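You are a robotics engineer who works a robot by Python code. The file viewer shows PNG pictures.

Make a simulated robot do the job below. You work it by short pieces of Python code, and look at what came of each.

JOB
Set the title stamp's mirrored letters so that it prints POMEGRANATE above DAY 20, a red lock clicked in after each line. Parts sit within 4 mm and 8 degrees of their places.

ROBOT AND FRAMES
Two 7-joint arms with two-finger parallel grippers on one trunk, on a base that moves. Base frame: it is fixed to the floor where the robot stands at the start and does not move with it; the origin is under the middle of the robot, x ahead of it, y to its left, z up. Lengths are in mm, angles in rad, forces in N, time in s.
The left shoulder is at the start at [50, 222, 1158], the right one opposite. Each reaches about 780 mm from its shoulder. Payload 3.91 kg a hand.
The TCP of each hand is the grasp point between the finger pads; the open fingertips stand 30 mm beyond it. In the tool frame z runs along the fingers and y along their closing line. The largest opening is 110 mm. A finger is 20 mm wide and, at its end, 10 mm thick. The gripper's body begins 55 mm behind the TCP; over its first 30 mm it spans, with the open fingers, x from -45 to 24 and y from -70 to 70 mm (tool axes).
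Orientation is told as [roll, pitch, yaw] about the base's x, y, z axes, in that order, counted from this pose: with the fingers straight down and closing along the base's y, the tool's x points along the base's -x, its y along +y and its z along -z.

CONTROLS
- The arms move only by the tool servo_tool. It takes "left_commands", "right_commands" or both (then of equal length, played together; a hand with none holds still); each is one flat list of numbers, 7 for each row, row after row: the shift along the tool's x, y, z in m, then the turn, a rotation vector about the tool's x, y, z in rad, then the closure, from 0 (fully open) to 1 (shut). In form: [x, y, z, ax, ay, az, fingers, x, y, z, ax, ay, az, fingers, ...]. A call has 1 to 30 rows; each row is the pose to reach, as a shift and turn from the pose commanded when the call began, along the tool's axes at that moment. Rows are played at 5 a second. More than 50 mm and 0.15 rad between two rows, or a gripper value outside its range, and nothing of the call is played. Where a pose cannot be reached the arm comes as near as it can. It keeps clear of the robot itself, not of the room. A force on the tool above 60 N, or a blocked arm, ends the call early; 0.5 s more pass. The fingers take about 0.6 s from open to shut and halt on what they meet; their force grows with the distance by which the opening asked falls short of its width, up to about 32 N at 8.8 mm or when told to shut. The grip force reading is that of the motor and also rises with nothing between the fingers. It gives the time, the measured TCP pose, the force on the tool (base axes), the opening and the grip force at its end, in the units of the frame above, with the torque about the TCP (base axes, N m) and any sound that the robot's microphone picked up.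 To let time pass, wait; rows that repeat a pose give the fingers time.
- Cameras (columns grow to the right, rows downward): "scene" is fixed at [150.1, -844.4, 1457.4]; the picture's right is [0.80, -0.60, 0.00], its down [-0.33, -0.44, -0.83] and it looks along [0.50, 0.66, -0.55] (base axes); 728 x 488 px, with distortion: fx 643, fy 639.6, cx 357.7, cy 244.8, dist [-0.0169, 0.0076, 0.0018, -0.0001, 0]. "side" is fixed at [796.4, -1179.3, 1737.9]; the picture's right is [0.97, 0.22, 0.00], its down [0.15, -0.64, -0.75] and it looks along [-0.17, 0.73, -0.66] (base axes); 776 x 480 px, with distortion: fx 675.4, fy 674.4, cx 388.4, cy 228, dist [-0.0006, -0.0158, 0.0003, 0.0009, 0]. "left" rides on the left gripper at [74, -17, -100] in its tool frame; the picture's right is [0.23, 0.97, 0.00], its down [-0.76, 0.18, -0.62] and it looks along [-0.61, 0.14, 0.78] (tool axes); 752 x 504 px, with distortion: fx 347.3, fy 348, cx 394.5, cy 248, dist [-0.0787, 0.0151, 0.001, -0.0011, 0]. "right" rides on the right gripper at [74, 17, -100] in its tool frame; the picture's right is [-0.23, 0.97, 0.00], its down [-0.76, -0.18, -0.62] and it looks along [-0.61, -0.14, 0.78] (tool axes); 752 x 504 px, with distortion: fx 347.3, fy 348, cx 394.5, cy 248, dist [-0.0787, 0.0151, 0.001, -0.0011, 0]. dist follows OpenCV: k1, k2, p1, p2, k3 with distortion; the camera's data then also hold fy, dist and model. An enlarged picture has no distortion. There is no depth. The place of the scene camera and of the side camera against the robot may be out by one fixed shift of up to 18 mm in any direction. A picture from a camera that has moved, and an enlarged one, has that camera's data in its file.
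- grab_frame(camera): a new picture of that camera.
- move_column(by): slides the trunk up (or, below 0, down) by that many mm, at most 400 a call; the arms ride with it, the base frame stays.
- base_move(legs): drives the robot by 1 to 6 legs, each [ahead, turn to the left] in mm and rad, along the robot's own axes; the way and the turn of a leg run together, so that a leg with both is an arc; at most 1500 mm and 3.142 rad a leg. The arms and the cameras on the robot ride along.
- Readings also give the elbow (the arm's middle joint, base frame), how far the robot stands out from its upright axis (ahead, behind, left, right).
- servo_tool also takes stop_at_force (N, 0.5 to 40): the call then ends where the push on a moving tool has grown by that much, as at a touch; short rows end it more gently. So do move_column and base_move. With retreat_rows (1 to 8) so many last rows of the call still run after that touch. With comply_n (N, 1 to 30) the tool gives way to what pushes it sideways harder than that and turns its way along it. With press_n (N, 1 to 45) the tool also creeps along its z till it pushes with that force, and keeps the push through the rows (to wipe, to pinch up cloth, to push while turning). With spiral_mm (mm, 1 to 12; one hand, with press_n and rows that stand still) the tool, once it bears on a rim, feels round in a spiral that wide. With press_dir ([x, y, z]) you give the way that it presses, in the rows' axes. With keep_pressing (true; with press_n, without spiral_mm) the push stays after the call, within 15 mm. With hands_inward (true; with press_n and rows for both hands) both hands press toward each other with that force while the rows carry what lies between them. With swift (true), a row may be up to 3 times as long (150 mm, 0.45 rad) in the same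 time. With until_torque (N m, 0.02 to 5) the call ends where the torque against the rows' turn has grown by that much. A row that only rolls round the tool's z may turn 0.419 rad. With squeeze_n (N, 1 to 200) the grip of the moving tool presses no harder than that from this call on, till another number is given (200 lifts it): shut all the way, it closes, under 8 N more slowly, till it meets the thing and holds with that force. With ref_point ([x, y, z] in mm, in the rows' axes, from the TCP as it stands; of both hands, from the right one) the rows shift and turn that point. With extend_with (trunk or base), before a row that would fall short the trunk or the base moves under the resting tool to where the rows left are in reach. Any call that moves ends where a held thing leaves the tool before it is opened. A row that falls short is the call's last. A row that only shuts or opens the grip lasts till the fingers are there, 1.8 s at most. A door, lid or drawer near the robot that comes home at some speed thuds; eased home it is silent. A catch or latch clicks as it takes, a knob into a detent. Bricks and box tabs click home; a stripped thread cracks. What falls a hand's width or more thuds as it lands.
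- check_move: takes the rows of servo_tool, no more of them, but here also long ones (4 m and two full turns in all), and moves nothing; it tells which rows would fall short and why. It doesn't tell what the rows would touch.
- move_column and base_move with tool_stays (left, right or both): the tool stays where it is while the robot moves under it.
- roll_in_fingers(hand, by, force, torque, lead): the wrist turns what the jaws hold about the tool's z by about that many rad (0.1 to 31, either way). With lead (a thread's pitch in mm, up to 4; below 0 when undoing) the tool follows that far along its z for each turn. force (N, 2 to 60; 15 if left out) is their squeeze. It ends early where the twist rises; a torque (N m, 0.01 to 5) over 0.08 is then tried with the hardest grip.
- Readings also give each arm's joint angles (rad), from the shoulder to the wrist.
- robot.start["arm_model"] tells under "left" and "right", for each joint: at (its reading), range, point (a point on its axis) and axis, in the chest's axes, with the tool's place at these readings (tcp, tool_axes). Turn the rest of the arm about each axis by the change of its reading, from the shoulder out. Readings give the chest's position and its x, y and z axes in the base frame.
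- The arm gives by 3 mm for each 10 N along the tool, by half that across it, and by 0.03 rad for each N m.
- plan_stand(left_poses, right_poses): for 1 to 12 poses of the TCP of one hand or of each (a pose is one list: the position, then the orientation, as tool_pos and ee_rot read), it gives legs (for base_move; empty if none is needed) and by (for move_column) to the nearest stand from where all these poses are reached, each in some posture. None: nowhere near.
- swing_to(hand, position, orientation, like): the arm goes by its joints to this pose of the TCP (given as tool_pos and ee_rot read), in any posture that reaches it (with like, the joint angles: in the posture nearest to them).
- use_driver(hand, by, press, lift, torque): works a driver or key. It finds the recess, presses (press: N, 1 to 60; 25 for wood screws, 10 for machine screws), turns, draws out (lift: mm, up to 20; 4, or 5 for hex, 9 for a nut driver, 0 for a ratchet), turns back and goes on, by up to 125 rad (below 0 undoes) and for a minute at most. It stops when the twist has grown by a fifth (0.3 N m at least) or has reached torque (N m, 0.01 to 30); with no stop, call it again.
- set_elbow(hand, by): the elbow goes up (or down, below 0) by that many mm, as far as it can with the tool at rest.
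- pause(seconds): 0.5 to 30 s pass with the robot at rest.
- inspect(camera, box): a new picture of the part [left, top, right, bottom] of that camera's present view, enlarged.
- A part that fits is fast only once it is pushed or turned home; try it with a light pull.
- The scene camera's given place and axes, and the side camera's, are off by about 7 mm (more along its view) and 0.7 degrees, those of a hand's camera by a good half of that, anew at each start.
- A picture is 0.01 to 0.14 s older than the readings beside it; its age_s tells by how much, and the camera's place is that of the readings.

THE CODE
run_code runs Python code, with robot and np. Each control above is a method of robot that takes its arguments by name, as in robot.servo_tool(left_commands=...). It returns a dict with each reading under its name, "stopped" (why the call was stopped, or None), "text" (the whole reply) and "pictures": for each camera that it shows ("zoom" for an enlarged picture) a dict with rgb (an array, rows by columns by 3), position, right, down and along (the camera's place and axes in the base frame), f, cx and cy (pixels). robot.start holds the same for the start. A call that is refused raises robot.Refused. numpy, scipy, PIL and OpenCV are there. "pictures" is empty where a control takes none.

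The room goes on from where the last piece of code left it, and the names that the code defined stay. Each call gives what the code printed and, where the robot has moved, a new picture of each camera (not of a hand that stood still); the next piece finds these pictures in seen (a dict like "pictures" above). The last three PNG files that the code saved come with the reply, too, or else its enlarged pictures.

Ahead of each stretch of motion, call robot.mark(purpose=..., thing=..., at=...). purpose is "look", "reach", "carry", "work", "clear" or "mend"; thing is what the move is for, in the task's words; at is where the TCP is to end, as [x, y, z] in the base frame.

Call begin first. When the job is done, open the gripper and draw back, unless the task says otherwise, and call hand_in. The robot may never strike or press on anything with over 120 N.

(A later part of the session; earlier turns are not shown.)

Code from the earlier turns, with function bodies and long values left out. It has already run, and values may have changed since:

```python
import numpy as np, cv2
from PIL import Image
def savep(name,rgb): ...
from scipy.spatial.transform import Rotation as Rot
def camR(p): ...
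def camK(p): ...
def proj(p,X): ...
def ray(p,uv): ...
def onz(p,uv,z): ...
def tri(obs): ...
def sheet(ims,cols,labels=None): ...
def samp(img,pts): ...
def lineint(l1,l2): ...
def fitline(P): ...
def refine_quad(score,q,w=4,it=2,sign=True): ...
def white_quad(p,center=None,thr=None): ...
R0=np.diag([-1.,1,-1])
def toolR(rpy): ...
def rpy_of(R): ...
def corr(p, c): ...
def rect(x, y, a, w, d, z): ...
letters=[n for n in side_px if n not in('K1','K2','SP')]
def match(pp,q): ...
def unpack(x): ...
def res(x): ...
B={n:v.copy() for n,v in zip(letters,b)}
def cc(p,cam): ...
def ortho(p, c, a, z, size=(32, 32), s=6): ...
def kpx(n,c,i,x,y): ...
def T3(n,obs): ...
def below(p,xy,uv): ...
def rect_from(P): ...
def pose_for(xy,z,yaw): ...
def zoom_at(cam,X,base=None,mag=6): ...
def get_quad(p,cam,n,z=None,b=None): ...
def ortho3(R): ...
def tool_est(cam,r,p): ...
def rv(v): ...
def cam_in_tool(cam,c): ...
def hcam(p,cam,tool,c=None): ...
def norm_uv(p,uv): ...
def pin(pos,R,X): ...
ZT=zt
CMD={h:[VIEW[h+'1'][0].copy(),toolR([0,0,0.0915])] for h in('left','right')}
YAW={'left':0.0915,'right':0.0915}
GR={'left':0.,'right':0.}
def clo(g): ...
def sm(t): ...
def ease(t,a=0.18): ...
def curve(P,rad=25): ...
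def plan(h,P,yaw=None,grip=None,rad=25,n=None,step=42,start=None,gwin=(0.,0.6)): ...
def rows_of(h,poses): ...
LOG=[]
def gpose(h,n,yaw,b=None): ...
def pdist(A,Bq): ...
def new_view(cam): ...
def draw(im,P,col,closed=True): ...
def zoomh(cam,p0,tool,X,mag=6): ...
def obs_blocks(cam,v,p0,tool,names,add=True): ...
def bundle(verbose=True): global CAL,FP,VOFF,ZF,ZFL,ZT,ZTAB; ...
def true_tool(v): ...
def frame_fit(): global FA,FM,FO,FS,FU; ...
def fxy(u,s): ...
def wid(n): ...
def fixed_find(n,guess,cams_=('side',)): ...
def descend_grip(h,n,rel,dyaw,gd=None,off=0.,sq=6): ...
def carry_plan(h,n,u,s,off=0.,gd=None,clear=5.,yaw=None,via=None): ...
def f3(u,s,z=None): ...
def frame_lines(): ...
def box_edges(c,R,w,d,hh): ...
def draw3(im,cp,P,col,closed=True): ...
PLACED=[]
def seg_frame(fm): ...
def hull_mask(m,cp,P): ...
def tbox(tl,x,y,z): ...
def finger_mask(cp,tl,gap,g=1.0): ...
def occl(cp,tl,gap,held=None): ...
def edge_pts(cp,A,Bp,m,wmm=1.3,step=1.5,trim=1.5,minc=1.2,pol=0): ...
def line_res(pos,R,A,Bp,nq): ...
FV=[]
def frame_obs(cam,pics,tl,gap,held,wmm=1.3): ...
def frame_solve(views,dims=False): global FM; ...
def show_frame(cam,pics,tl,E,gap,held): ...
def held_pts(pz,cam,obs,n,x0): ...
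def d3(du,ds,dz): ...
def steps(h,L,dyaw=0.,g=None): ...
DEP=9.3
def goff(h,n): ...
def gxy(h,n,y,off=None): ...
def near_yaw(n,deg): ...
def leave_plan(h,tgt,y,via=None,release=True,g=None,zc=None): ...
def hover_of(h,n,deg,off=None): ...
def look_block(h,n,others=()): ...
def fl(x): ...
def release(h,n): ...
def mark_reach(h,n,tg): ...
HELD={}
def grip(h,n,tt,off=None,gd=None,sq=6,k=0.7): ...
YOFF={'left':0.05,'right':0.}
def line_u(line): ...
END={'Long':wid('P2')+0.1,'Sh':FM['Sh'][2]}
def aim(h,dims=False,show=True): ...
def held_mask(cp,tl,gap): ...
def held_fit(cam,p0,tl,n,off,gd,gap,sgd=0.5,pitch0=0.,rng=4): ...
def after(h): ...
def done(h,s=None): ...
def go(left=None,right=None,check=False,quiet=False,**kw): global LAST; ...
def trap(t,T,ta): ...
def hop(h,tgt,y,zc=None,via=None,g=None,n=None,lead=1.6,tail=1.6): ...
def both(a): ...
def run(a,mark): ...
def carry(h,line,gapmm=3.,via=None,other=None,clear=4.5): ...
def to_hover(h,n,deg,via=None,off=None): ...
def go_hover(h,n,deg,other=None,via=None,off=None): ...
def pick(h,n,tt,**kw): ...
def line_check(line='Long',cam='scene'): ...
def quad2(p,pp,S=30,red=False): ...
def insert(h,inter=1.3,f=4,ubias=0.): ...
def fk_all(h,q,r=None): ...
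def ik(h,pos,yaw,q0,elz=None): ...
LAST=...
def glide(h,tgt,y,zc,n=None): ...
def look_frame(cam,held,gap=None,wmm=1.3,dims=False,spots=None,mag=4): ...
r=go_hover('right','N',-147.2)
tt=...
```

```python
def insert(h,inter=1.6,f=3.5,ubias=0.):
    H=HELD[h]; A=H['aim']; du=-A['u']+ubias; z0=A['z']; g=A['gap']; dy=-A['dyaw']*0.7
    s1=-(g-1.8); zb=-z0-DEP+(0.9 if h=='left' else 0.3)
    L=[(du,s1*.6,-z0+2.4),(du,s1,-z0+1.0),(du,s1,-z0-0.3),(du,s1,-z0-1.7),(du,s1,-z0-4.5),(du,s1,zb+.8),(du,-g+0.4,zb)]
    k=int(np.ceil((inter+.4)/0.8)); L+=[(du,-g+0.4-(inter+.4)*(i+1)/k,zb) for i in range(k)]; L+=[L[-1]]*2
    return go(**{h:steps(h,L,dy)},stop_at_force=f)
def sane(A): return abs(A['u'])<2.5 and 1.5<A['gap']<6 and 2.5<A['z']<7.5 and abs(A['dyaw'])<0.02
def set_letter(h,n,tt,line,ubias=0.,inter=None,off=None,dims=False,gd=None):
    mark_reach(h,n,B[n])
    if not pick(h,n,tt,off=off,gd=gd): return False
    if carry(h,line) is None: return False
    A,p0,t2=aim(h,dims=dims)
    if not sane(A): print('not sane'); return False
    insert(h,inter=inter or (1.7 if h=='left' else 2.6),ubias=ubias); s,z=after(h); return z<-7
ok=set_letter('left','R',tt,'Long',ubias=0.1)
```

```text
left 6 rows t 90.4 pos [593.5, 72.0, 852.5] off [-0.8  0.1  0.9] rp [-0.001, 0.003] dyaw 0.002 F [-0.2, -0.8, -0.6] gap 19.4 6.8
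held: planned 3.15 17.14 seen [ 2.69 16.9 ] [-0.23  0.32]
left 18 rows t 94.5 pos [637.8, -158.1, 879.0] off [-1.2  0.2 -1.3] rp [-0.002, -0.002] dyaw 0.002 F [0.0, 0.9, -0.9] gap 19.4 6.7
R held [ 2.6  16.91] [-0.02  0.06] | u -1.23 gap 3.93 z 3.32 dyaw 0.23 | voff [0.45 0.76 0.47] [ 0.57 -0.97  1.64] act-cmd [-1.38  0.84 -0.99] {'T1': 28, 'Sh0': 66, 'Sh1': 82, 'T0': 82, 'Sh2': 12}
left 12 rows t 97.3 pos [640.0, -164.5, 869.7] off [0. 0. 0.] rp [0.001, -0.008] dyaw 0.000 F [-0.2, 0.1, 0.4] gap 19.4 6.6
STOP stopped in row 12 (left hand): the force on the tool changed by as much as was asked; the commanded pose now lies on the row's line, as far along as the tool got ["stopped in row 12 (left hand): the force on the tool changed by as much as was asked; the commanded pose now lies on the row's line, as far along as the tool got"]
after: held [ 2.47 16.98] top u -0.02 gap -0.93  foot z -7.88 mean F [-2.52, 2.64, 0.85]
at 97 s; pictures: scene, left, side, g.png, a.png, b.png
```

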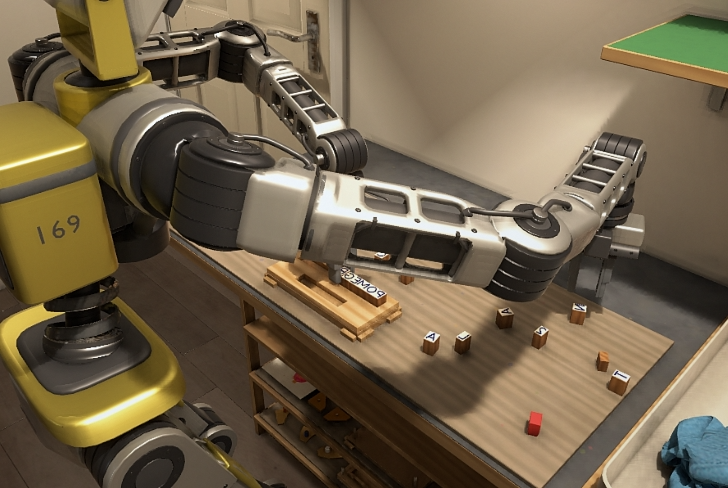

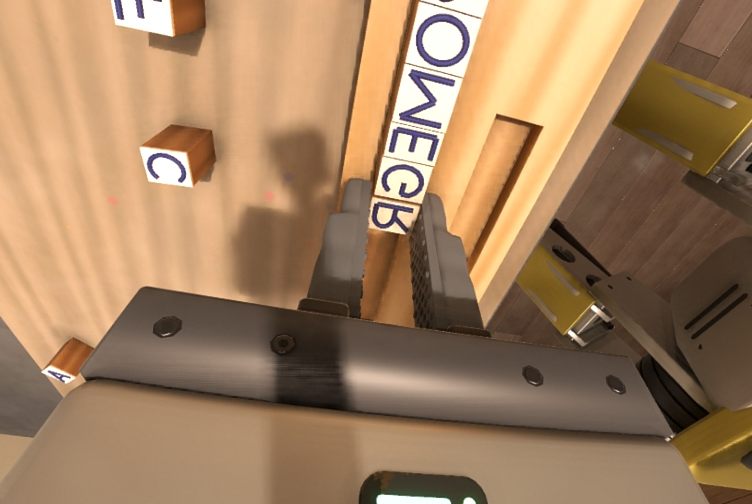

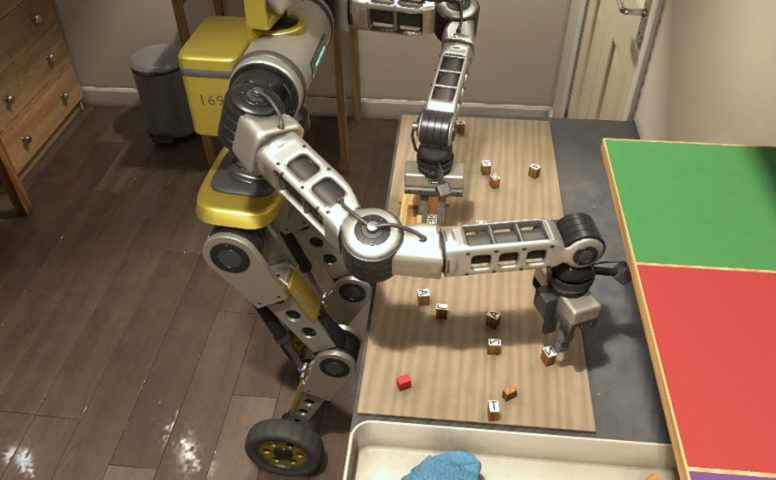

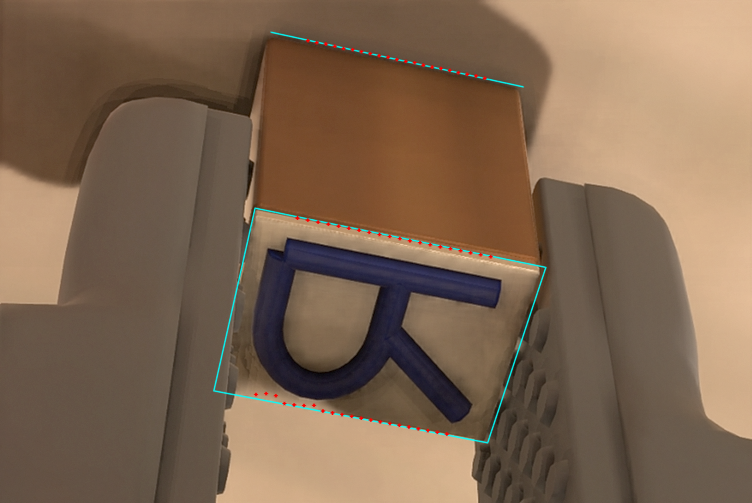

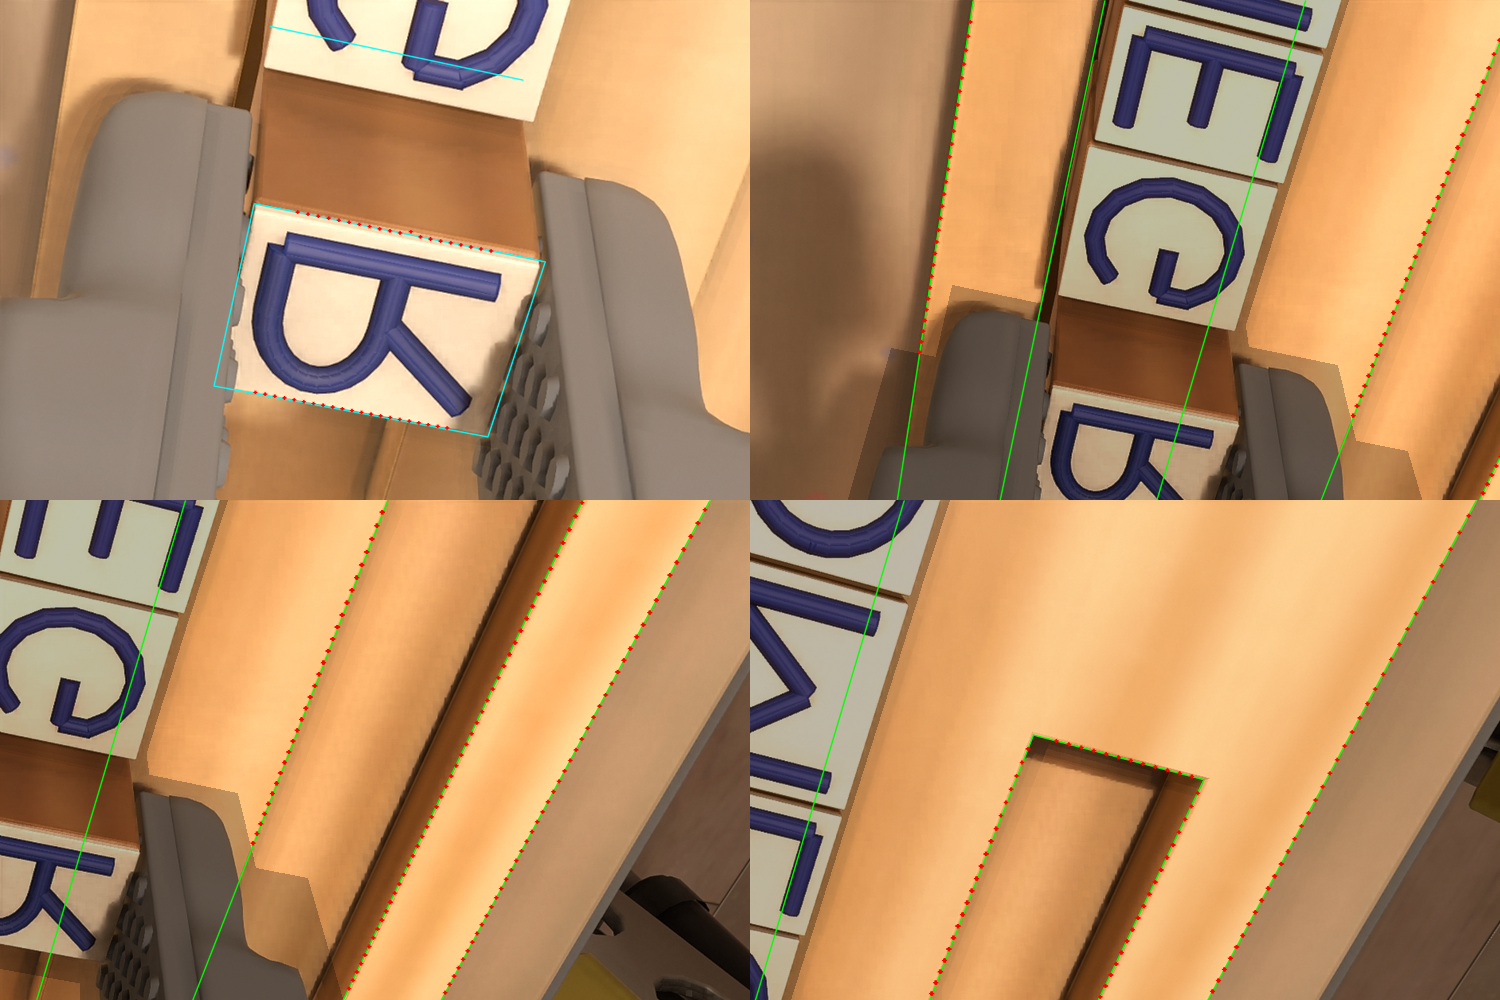

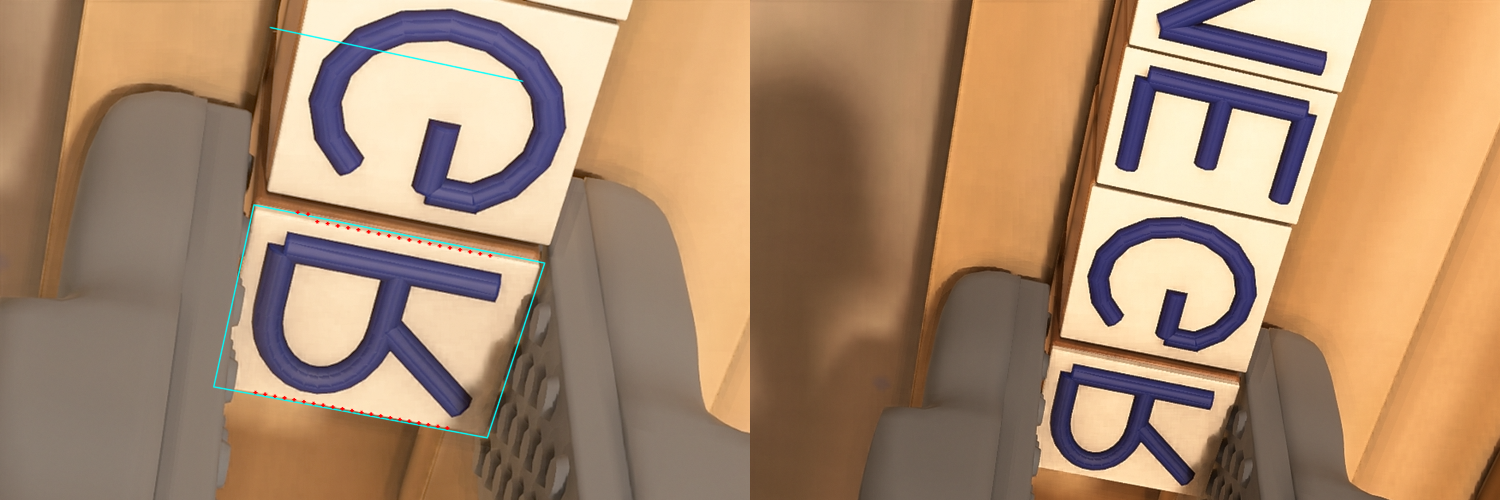

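```python
YOFF['left']=-0.25
def wid(n): return B[n][3]+(0.15 if n in letters else 0.)
def done(h,s=None):
    H=HELD[h]; n=H['n']; line=H['line']; c=END[line]+wid(n)/2
    if s is not None: c+=0.6*np.clip(s-c,-1.2,0.5)
    PLACED.append((n,line_u(line),c)); END[line]=c+wid(n)/2
    return release(h,n)
SL={}
_after=after
def after(h):
    s,z=_after(h); SL[h]=s; return s,z
c=0.05
for i,(n,u,s) in enumerate(PLACED): PLACED[i]=(n,u,c+wid(n)/2); c+=wid(n)
print(END['Long'],c); END['Long']=c
done('left')
r=go_hover('left','A1',54)
if r:
    tt=look_block('left','A1',[]); savep('h.png',np.array(Image.open('a.png')))
    ok=set_letter('left','A1',tt,'Long',ubias=0.15)
```

```text
81.77189786848875 80.96321564202304
left 11 rows t 100.6 pos [832.5, 74.0, 894.8] off [ 0.5  0.2 -0.6] rp [0.008, -0.006] dyaw -0.001 F [1.5, 0.1, -0.2] gap 29.5 0.0
A1 in tool [ 3.14 -0.14 58.95] actual-cmd [ 0.44  0.3  -0.7 ] voff [-0.05  0.04 -0.39] ZT 835.79
left 6 rows t 102.9 pos [830.7, 74.8, 852.1] off [-0.9  1.  -0.4] rp [0.006, -0.008] dyaw 0.002 F [-0.5, -0.2, 0.5] gap 19.6 5.3
held: planned 2.49 16.53 seen [ 3.05 16.06] [-0.05  0.17]
left 12 rows t 105.6 pos [637.1, -141.4, 877.0] off [ 0.1  1.9 -2.6] rp [0.0, -0.008] dyaw 0.005 F [-0.2, -0.2, 0.2] gap 19.6 5.5
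A1 held [ 2.94 16.17] [-0.02  0.13] | u 0.43 gap 6.64 z 1.70 dyaw 0.31 | voff [-0.95  1.34 -0.31] [ 0.66 -0.92  0.72] act-cmd [-0.33  3.43 -2.6 ] {'T1': 28, 'Sh1': 79, 'T0': 78, 'Sh0': 62, 'Sh2': 12}
not sane
at 106 s; pictures: scene, left, side, h.png, g.png, a.png
```

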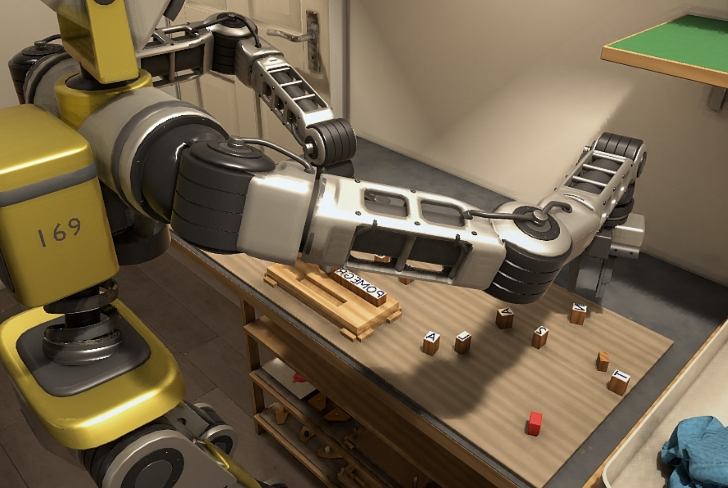

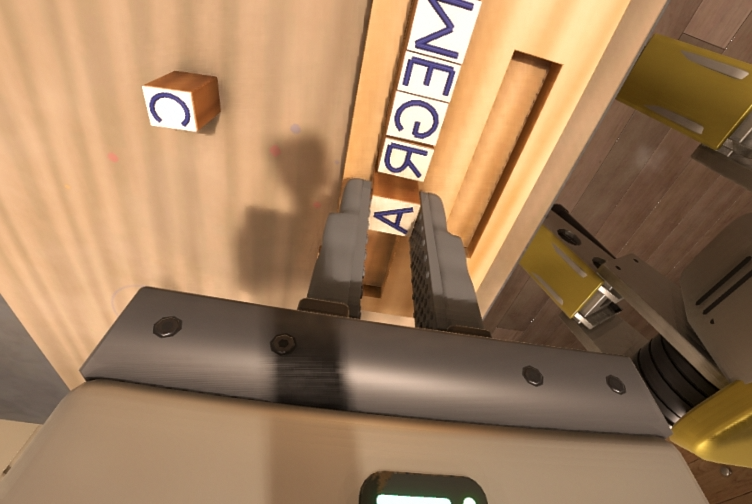

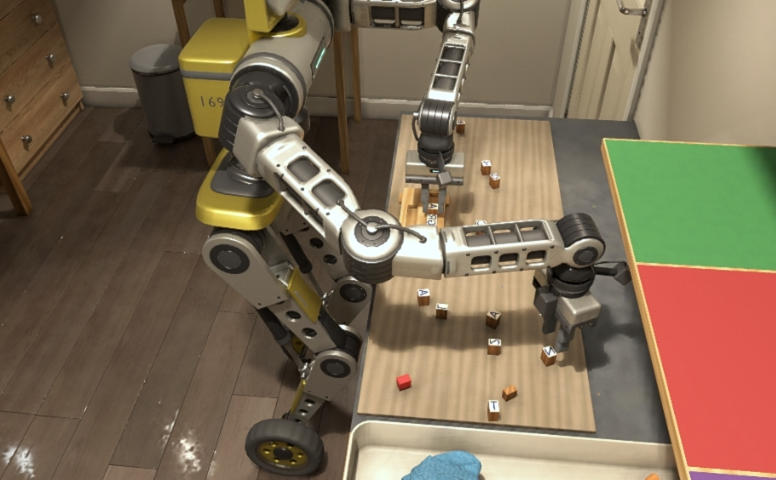

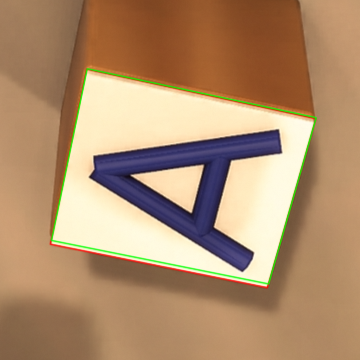

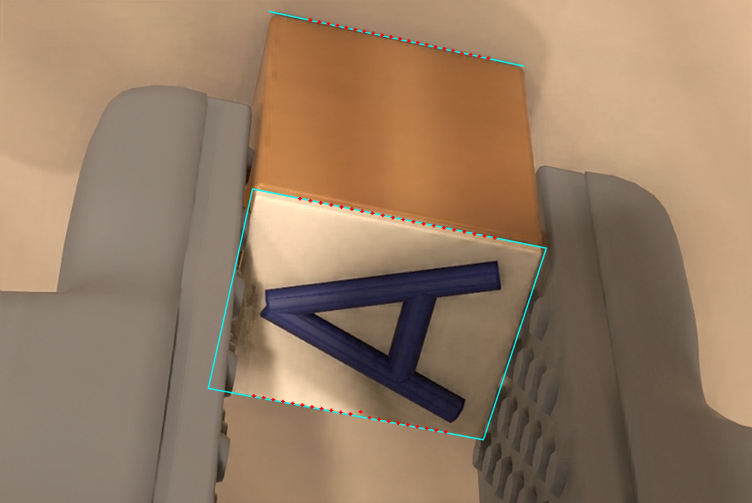

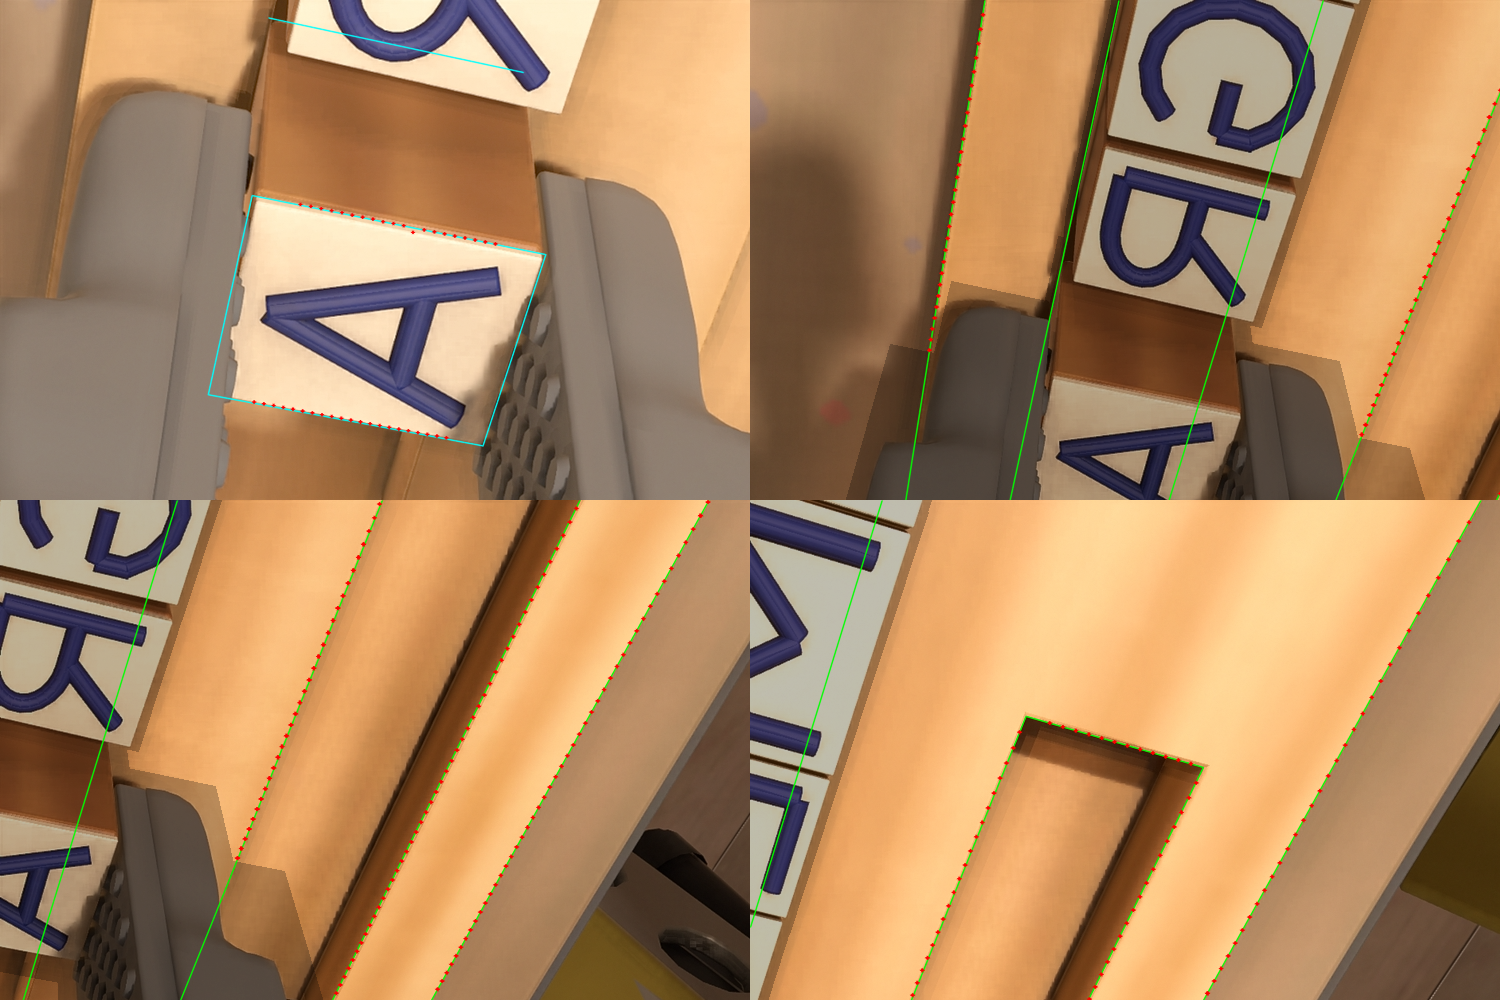

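```python
TILT={'left':np.array([0.003,-0.007]),'right':np.zeros(2)}
def rows_of(h,poses,level):
    p0=CMD[h][0]; R=toolR([*TILT[h],YAW[h]]); out=[]
    for i,(p,y,g) in enumerate(poses):
        k=1-float(sm((i-1)/4)) if level else 1.
        Rt=toolR([0,0,y]); Tm=toolR([*(TILT[h]*k),0])@R0.T if False else None
        # tilt is a fixed lean in the base frame
        lean0=R@toolR([0,0,YAW[h]]).T; lean=rv(Rot.from_matrix(lean0).as_rotvec()*k)
        w=Rot.from_matrix(R.T@lean@Rt).as_rotvec(); dz=-(y-YAW[h])
        if abs(dz)>2.5 and w[2]*dz<0:
            a=np.linalg.norm(w); w=w*(1-2*np.pi/a)
        out+=list(R.T@(p-p0)/1000)+list(w)+[float(np.clip(g,0,1))]
    return [float(v) for v in out]
def go(left=None,right=None,check=False,quiet=False,level=False,**kw):
    global LAST
    pl={h:list(p) for h,p in(('left',left),('right',right)) if p}
    n=max(len(p) for p in pl.values())
    for p in pl.values(): p+= [p[-1]]*(n-len(p))
    assert n<=30,n
    a={h+'_commands':rows_of(h,p,level) for h,p in pl.items()}
    if check:
        r=robot.check_move(**a)
        if 'every row' not in r['text']: print(n,'rows:',r['text'])
        return r
    r=robot.servo_tool(**a,**kw); LAST=r
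    for h,p in pl.items():
        GR[h]=p[-1][2]
        if r['stopped'] is None and 'press_n' not in kw:
            CMD[h]=[p[-1][0].copy(),toolR([0,0,p[-1][1]])]; YAW[h]=p[-1][1]
            if level: TILT[h]=np.zeros(2)
        else:
            y=r[h+'_ee_rot'][2]; y=y+2*np.pi*np.round((p[-1][1]-y)/(2*np.pi))
            CMD[h]=[np.array(r[h+'_tool_pos'],float),toolR([0,0,y])]; YAW[h]=y
            Rm=toolR(r[h+'_ee_rot']); TILT[h]=np.array(r[h+'_ee_rot'][:2])*0.8
        d=np.array(r[h+'_tool_pos'])-CMD[h][0]; dy=(r[h+'_ee_rot'][2]-YAW[h]+np.pi)%(2*np.pi)-np.pi
        LOG.append((h,CMD[h][0].copy(),YAW[h],d,r[h+'_ee_rot'][:2],dy))
        if not quiet: print(h,n,'rows t',r['clock'],'pos',r[h+'_tool_pos'],'off',d.round(1),'rp',r[h+'_ee_rot'][:2],'dyaw %.3f'%dy,'F',r[h+'_wrist_force'],'gap',r[h+'_finger_gap'],r[h+'_finger_force'])
    extra=[l for l in r['text'].split('\n') if l.split(':')[0] not in robot.start and 'joints allow' not in l and 'mean force' not in l and l!=r['stopped']]
    if r['stopped'] or extra: print('STOP',(r['stopped'] or '')[:90],extra)
    return r
print(toolR([0.003,-0.007,1.7])[:,2],toolR([0.003,-0.007,0])[:,2])
print([(l[0][0],round(l[2],2),l[4]) for l in LOG if l[0]=='left'][-12:])
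```

```text
[-0.    0.01 -1.  ] [ 0.01  0.   -1.  ]
[('l', np.float64(2.72), [0.001, -0.005]), ('l', np.float64(1.7), [-0.004, 0.002]), ('l', np.float64(1.7), [-0.003, 0.0]), ('l', np.float64(1.7), [-0.003, 0.0]), ('l', np.float64(3.48), [-0.001, 0.003]), ('l', np.float64(3.48), [-0.001, 0.003]), ('l', np.float64(1.7), [-0.002, -0.002]), ('l', np.float64(1.7), [0.001, -0.008]), ('l', np.float64(1.7), [0.001, -0.008]), ('l', np.float64(0.94), [0.008, -0.006]), ('l', np.float64(0.94), [0.006, -0.008]), ('l', np.float64(1.7), [0.0, -0.008])]
at 106 s; pictures: none, as the robot has not moved
```

```python
TILT['left']=np.array([0.001,-0.007])
def run(a,mark):
    a=both(a); rc=go(**a,check=True,level=True)
    if 'every row' not in rc['text']: return None
    mark(); return go(**a,level=True)
def insert(h,inter=1.4,f=5,ubias=0.):
    H=HELD[h]; A=H['aim']; du=-A['u']+ubias; z0=A['z']; g=A['gap']; dy=-A['dyaw']*0.7
    s1=-(g-2.2); zb=-z0-DEP+(0.5 if h=='left' else 0.2)
    L=[(du,s1*.6,min(0,-z0+2.4)),(du,s1,min(0,-z0+1.0)),(du,s1,-z0-0.3),(du,s1,-z0-1.7),(du,s1,-z0-4.5),(du,s1,zb+.8),(du,-g+0.6,zb)]
    k=int(np.ceil((inter+.6)/0.9)); L+=[(du,-g+0.6-(inter+.6)*(i+1)/k,zb) for i in range(k)]; L+=[L[-1]]*2
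    return go(**{h:steps(h,L,dy)},stop_at_force=f)
def sane(A): return abs(A['u'])<2.5 and 1.5<A['gap']<7.5 and 1.5<A['z']<8.5 and abs(A['dyaw'])<0.02
r=insert('left',inter=1.3,ubias=0.0); s,z=after('left')
```

```text
left 12 rows t 108.2 pos [637.6, -148.7, 867.8] off [-0.   2.5 -1.3] rp [0.0, -0.01] dyaw 0.007 F [-0.4, 3.0, 0.5] gap 19.6 5.4
after: held [ 2.8  16.26] top u -0.05 gap -1.43  foot z -7.92 mean F [-0.45, 3.07, 0.71]
at 108 s; pictures: scene, left, side, b.png
```

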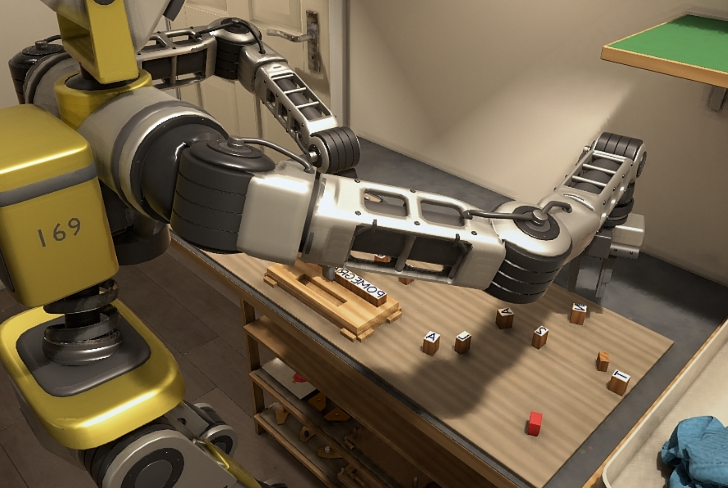

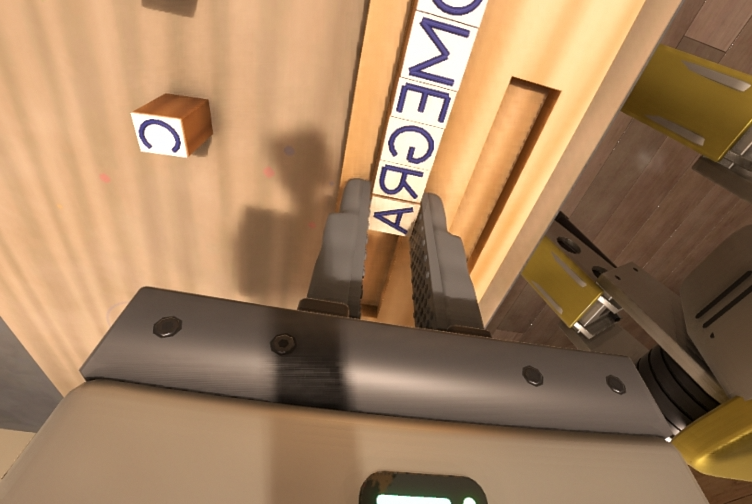

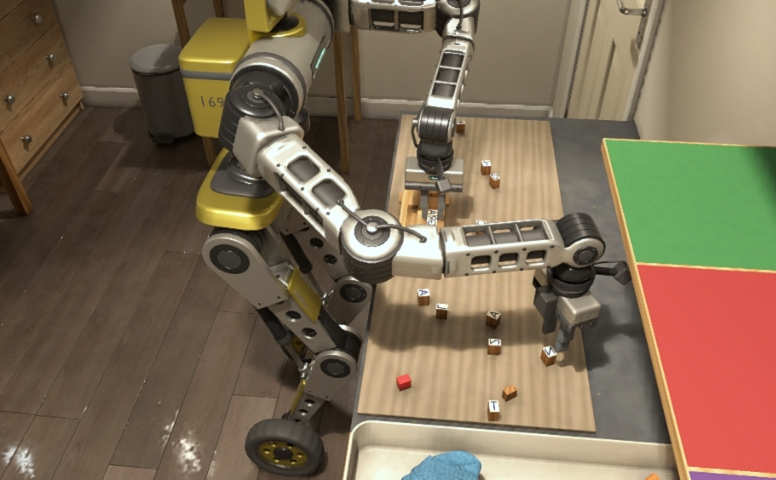

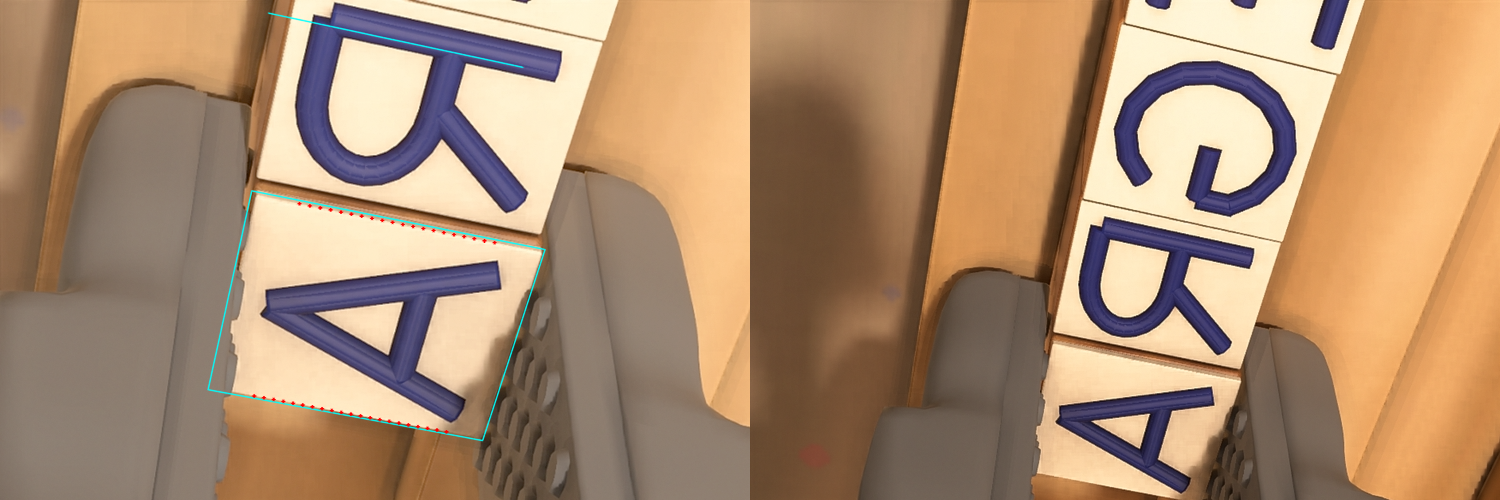

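```python
def wid(n): return B[n][3]+(0.3 if n in letters else 0.)
c=0.05
for i,(n,u,s) in enumerate(PLACED): PLACED[i]=(n,u,c+wid(n)/2); c+=wid(n)
END['Long']=c
def insert(h,inter=0.9,f=5,ubias=0.):
    H=HELD[h]; A=H['aim']; du=-A['u']+ubias; z0=A['z']; g=A['gap']; dy=-A['dyaw']*0.7
    s1=-(g-2.4); zb=-z0-DEP+0.2
    L=[(du,s1*.6,min(0,-z0+2.4)),(du,s1,min(0,-z0+1.0)),(du,s1,-z0-0.3),(du,s1,-z0-1.7),(du,s1,-z0-4.5),(du,s1,zb+1.),(du,-g+0.8,zb+.3)]
    k=int(np.ceil((inter+.8)/1.0)); L+=[(du,-g+0.8-(inter+.8)*(i+1)/k,zb) for i in range(k)]; L+=[L[-1]]*2
    return go(**{h:steps(h,L,dy)},stop_at_force=f)
def set_letter(h,n,tt,line,ubias=0.,inter=None,off=None,dims=False,gd=None):
    mark_reach(h,n,B[n])
    if not pick(h,n,tt,off=off,gd=gd): return False
    if carry(h,line) is None: return False
    A,p0,t2=aim(h,dims=dims)
    if not sane(A): print('not sane'); return False
    insert(h,inter=inter or (1.1 if h=='left' else 1.6),ubias=ubias); s,z=after(h); return z<-7
done('left')
yK=near_yaw('K1',160.5); wp=np.r_[B['K1'][:2]+[-5,55],ZT+70]
r=run({'left':lambda k:hop('left',wp,yK,n=k,tail=0.,zc=ZT+70)},lambda:mark_reach('left','K1',B['K1']))
if r:
    tt=look_block('right','N',[]); savep('h.png',np.array(Image.open('a.png')))
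    ok=set_letter('right','N',tt,'Long')
```

```text
left 12 rows t 111.7 pos [598.4, 178.9, 903.9] off [ 0.  -1.2 -1.9] rp [-0.003, -0.004] dyaw 0.003 F [-0.1, -0.2, 0.8] gap 29.6 0.0
N in tool [-2.51 -1.96 59.52] actual-cmd [ 0.88 -1.4  -0.45] voff [-0.42 -0.58  0.43] ZT 835.77
right 6 rows t 113.8 pos [889.0, -441.2, 851.7] off [ 1.  -1.4 -0.5] rp [0.004, 0.002] dyaw 0.004 F [-0.3, -0.4, 0.1] gap 19.6 6.6
held: planned -2.64 16.05 seen [-2.44 15.9 ] [ 0.23 -0.54]
right 15 rows t 117.3 pos [634.4, -127.2, 877.0] off [-0.6 -0.8 -2.6] rp [0.006, -0.002] dyaw 0.002 F [0.4, 0.6, 0.2] gap 19.8 6.8
N held [-2.45 16.07] [ 0.27 -0.2 ] | u 0.18 gap 1.46 z 1.44 dyaw 0.20 | voff [ 0.71 -0.37 -0.35] [0.34 0.1  1.  ] act-cmd [ 0.13 -1.51 -2.97] {'T1': 27, 'Long0': 66, 'Long1': 21, 'Sh1': 48, 'Sh3': 27, 'T0': 87, 'Sh0': 49}
not sane
at 117 s; pictures: scene, right, left, side, h.png, g.png, a.png
```

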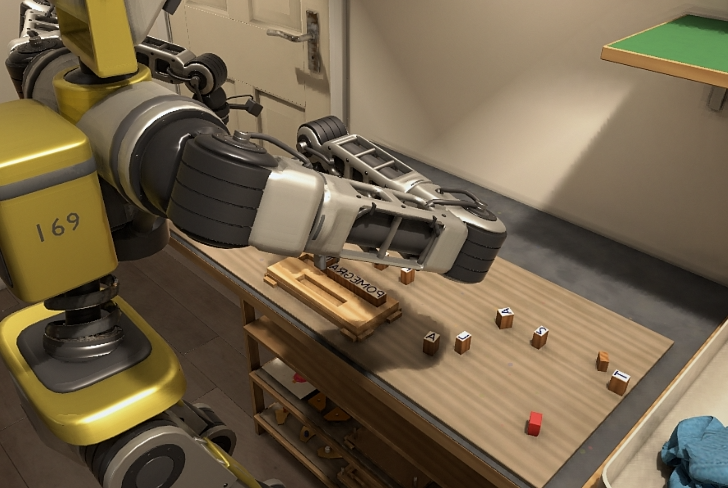

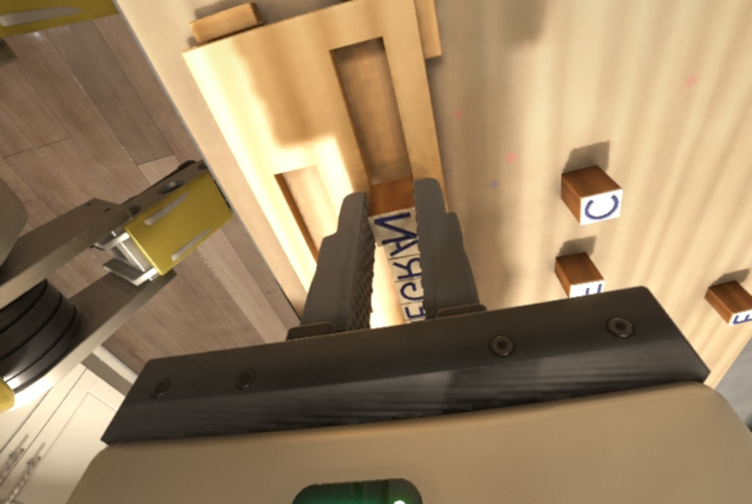

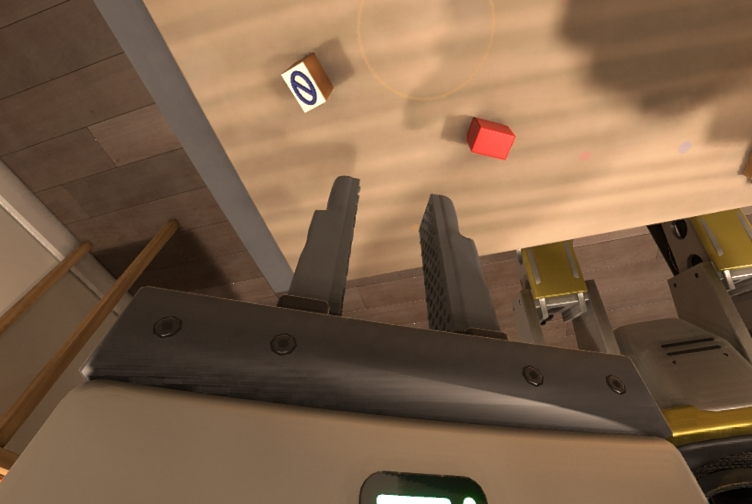

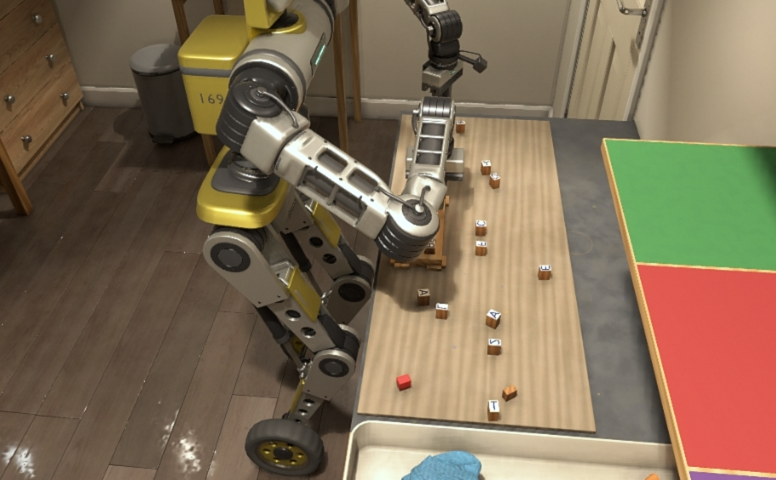

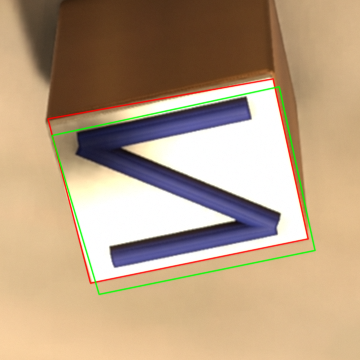

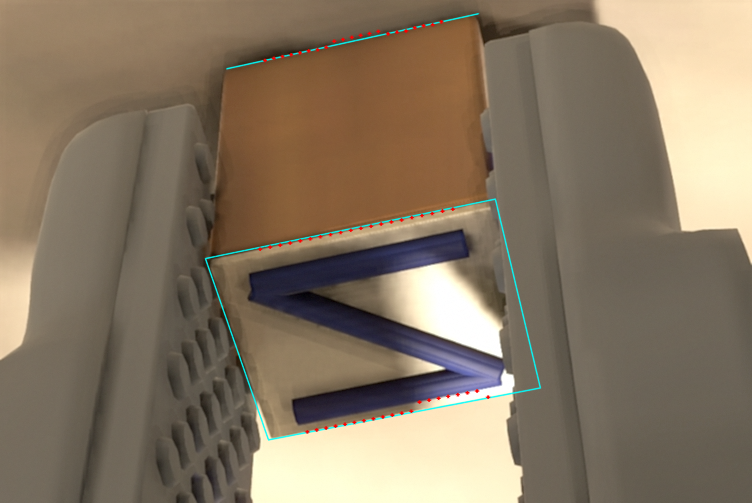

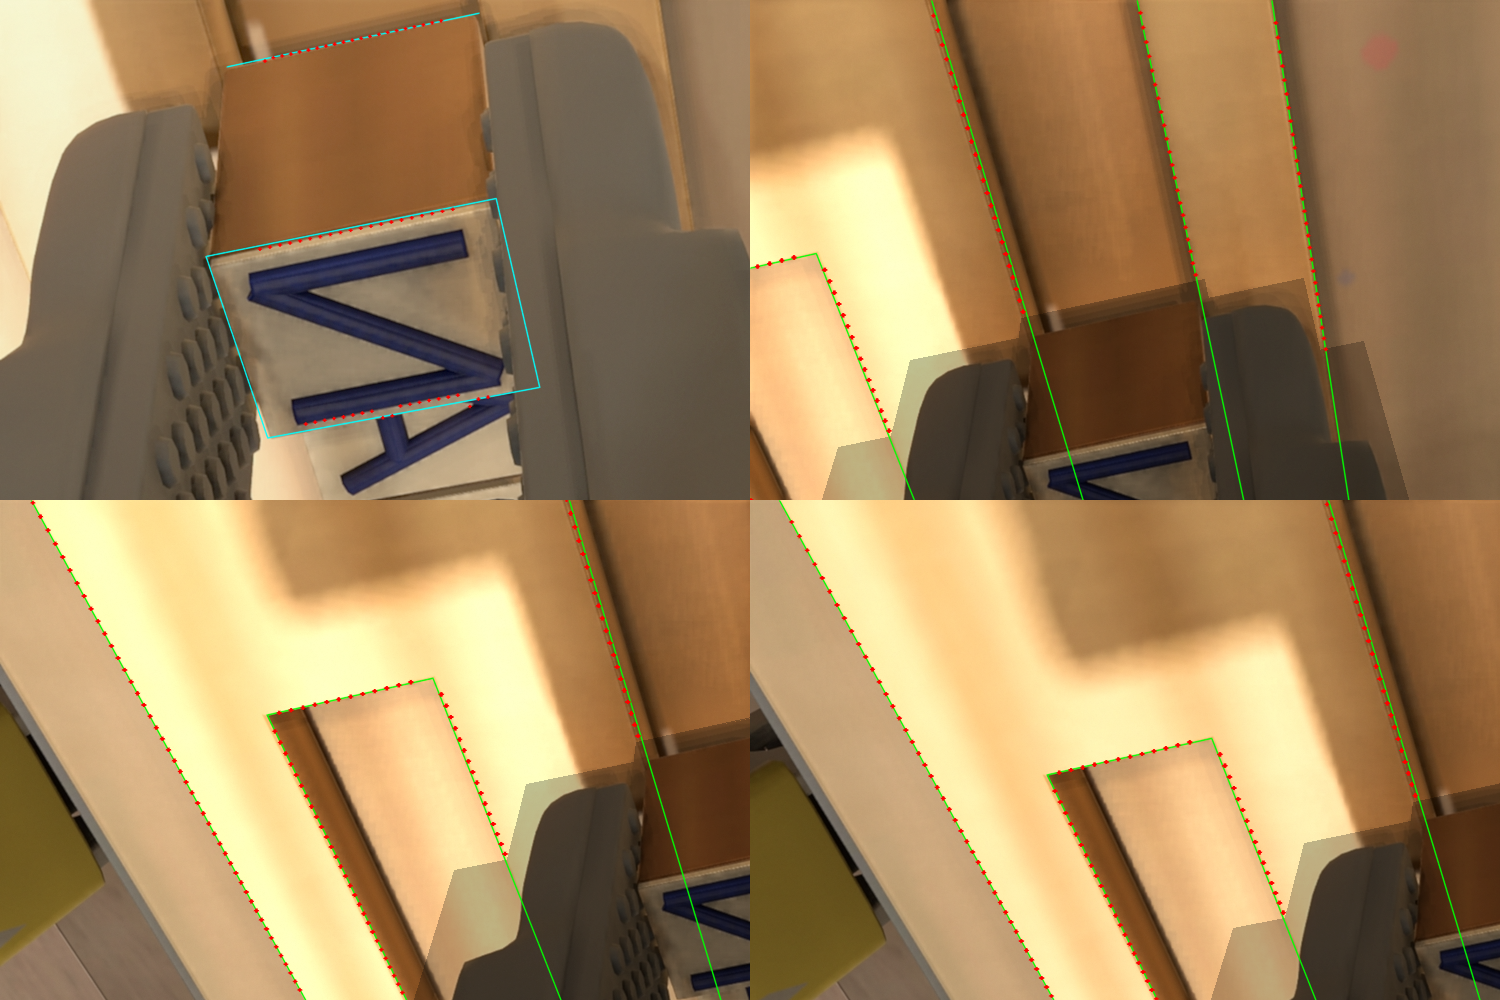

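```python
def insert(h,inter=0.9,f=5,ubias=0.):
    H=HELD[h]; A=H['aim']; du=-A['u']+ubias; z0=A['z']; g=A['gap']; dy=-A['dyaw']*0.7
    s1=-max(0,g-2.4); zb=-z0-DEP+0.2
    L=[(du,s1*.6,-z0+2.4)] if z0>2.8 else []
    L+=[(du,s1,min(0,-z0+1.0)),(du,s1,-z0-0.3),(du,s1,-z0-1.7),(du,s1,-z0-4.5),(du,s1,zb+1.),(du,min(s1,-g+0.8),zb+.3)]
    k=int(np.ceil((inter+.8)/1.0)); L+=[(du,min(s1,-g+0.8-(inter+.8)*(i+1)/k),zb) for i in range(k)]; L+=[L[-1]]*2
    return go(**{h:steps(h,L,dy)},stop_at_force=f)
def sane(A): return abs(A['u'])<2.5 and 1.0<A['gap']<8.5 and 1.0<A['z']<9.5 and abs(A['dyaw'])<0.02
def set_letter(h,n,tt,line,ubias=0.,inter=None,off=None,dims=False,gd=None,gapmm=4.,clear=6.,via=None):
    mark_reach(h,n,B[n])
    if not pick(h,n,tt,off=off,gd=gd): return False
    if carry(h,line,gapmm=gapmm,clear=clear,via=via) is None: return False
    A,p0,t2=aim(h,dims=dims)
    if not sane(A): print('not sane'); return False
    insert(h,inter=inter or (1.1 if h=='left' else 1.5),ubias=ubias); s,z=after(h); return z<-7
r=insert('right',inter=1.5,ubias=-0.05); s,z=after('right')
```

```text
right 11 rows t 119.6 pos [634.9, -130.5, 868.0] off [-0.2 -1.2 -1. ] rp [0.006, -0.001] dyaw 0.004 F [-0.1, -0.1, 0.3] gap 19.5 6.4
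after: held [-2.56 16.34] top u -0.02 gap -1.72  foot z -8.92 mean F [0.15, 0.31, -0.04]
at 120 s; pictures: scene, right, side, b.png
```

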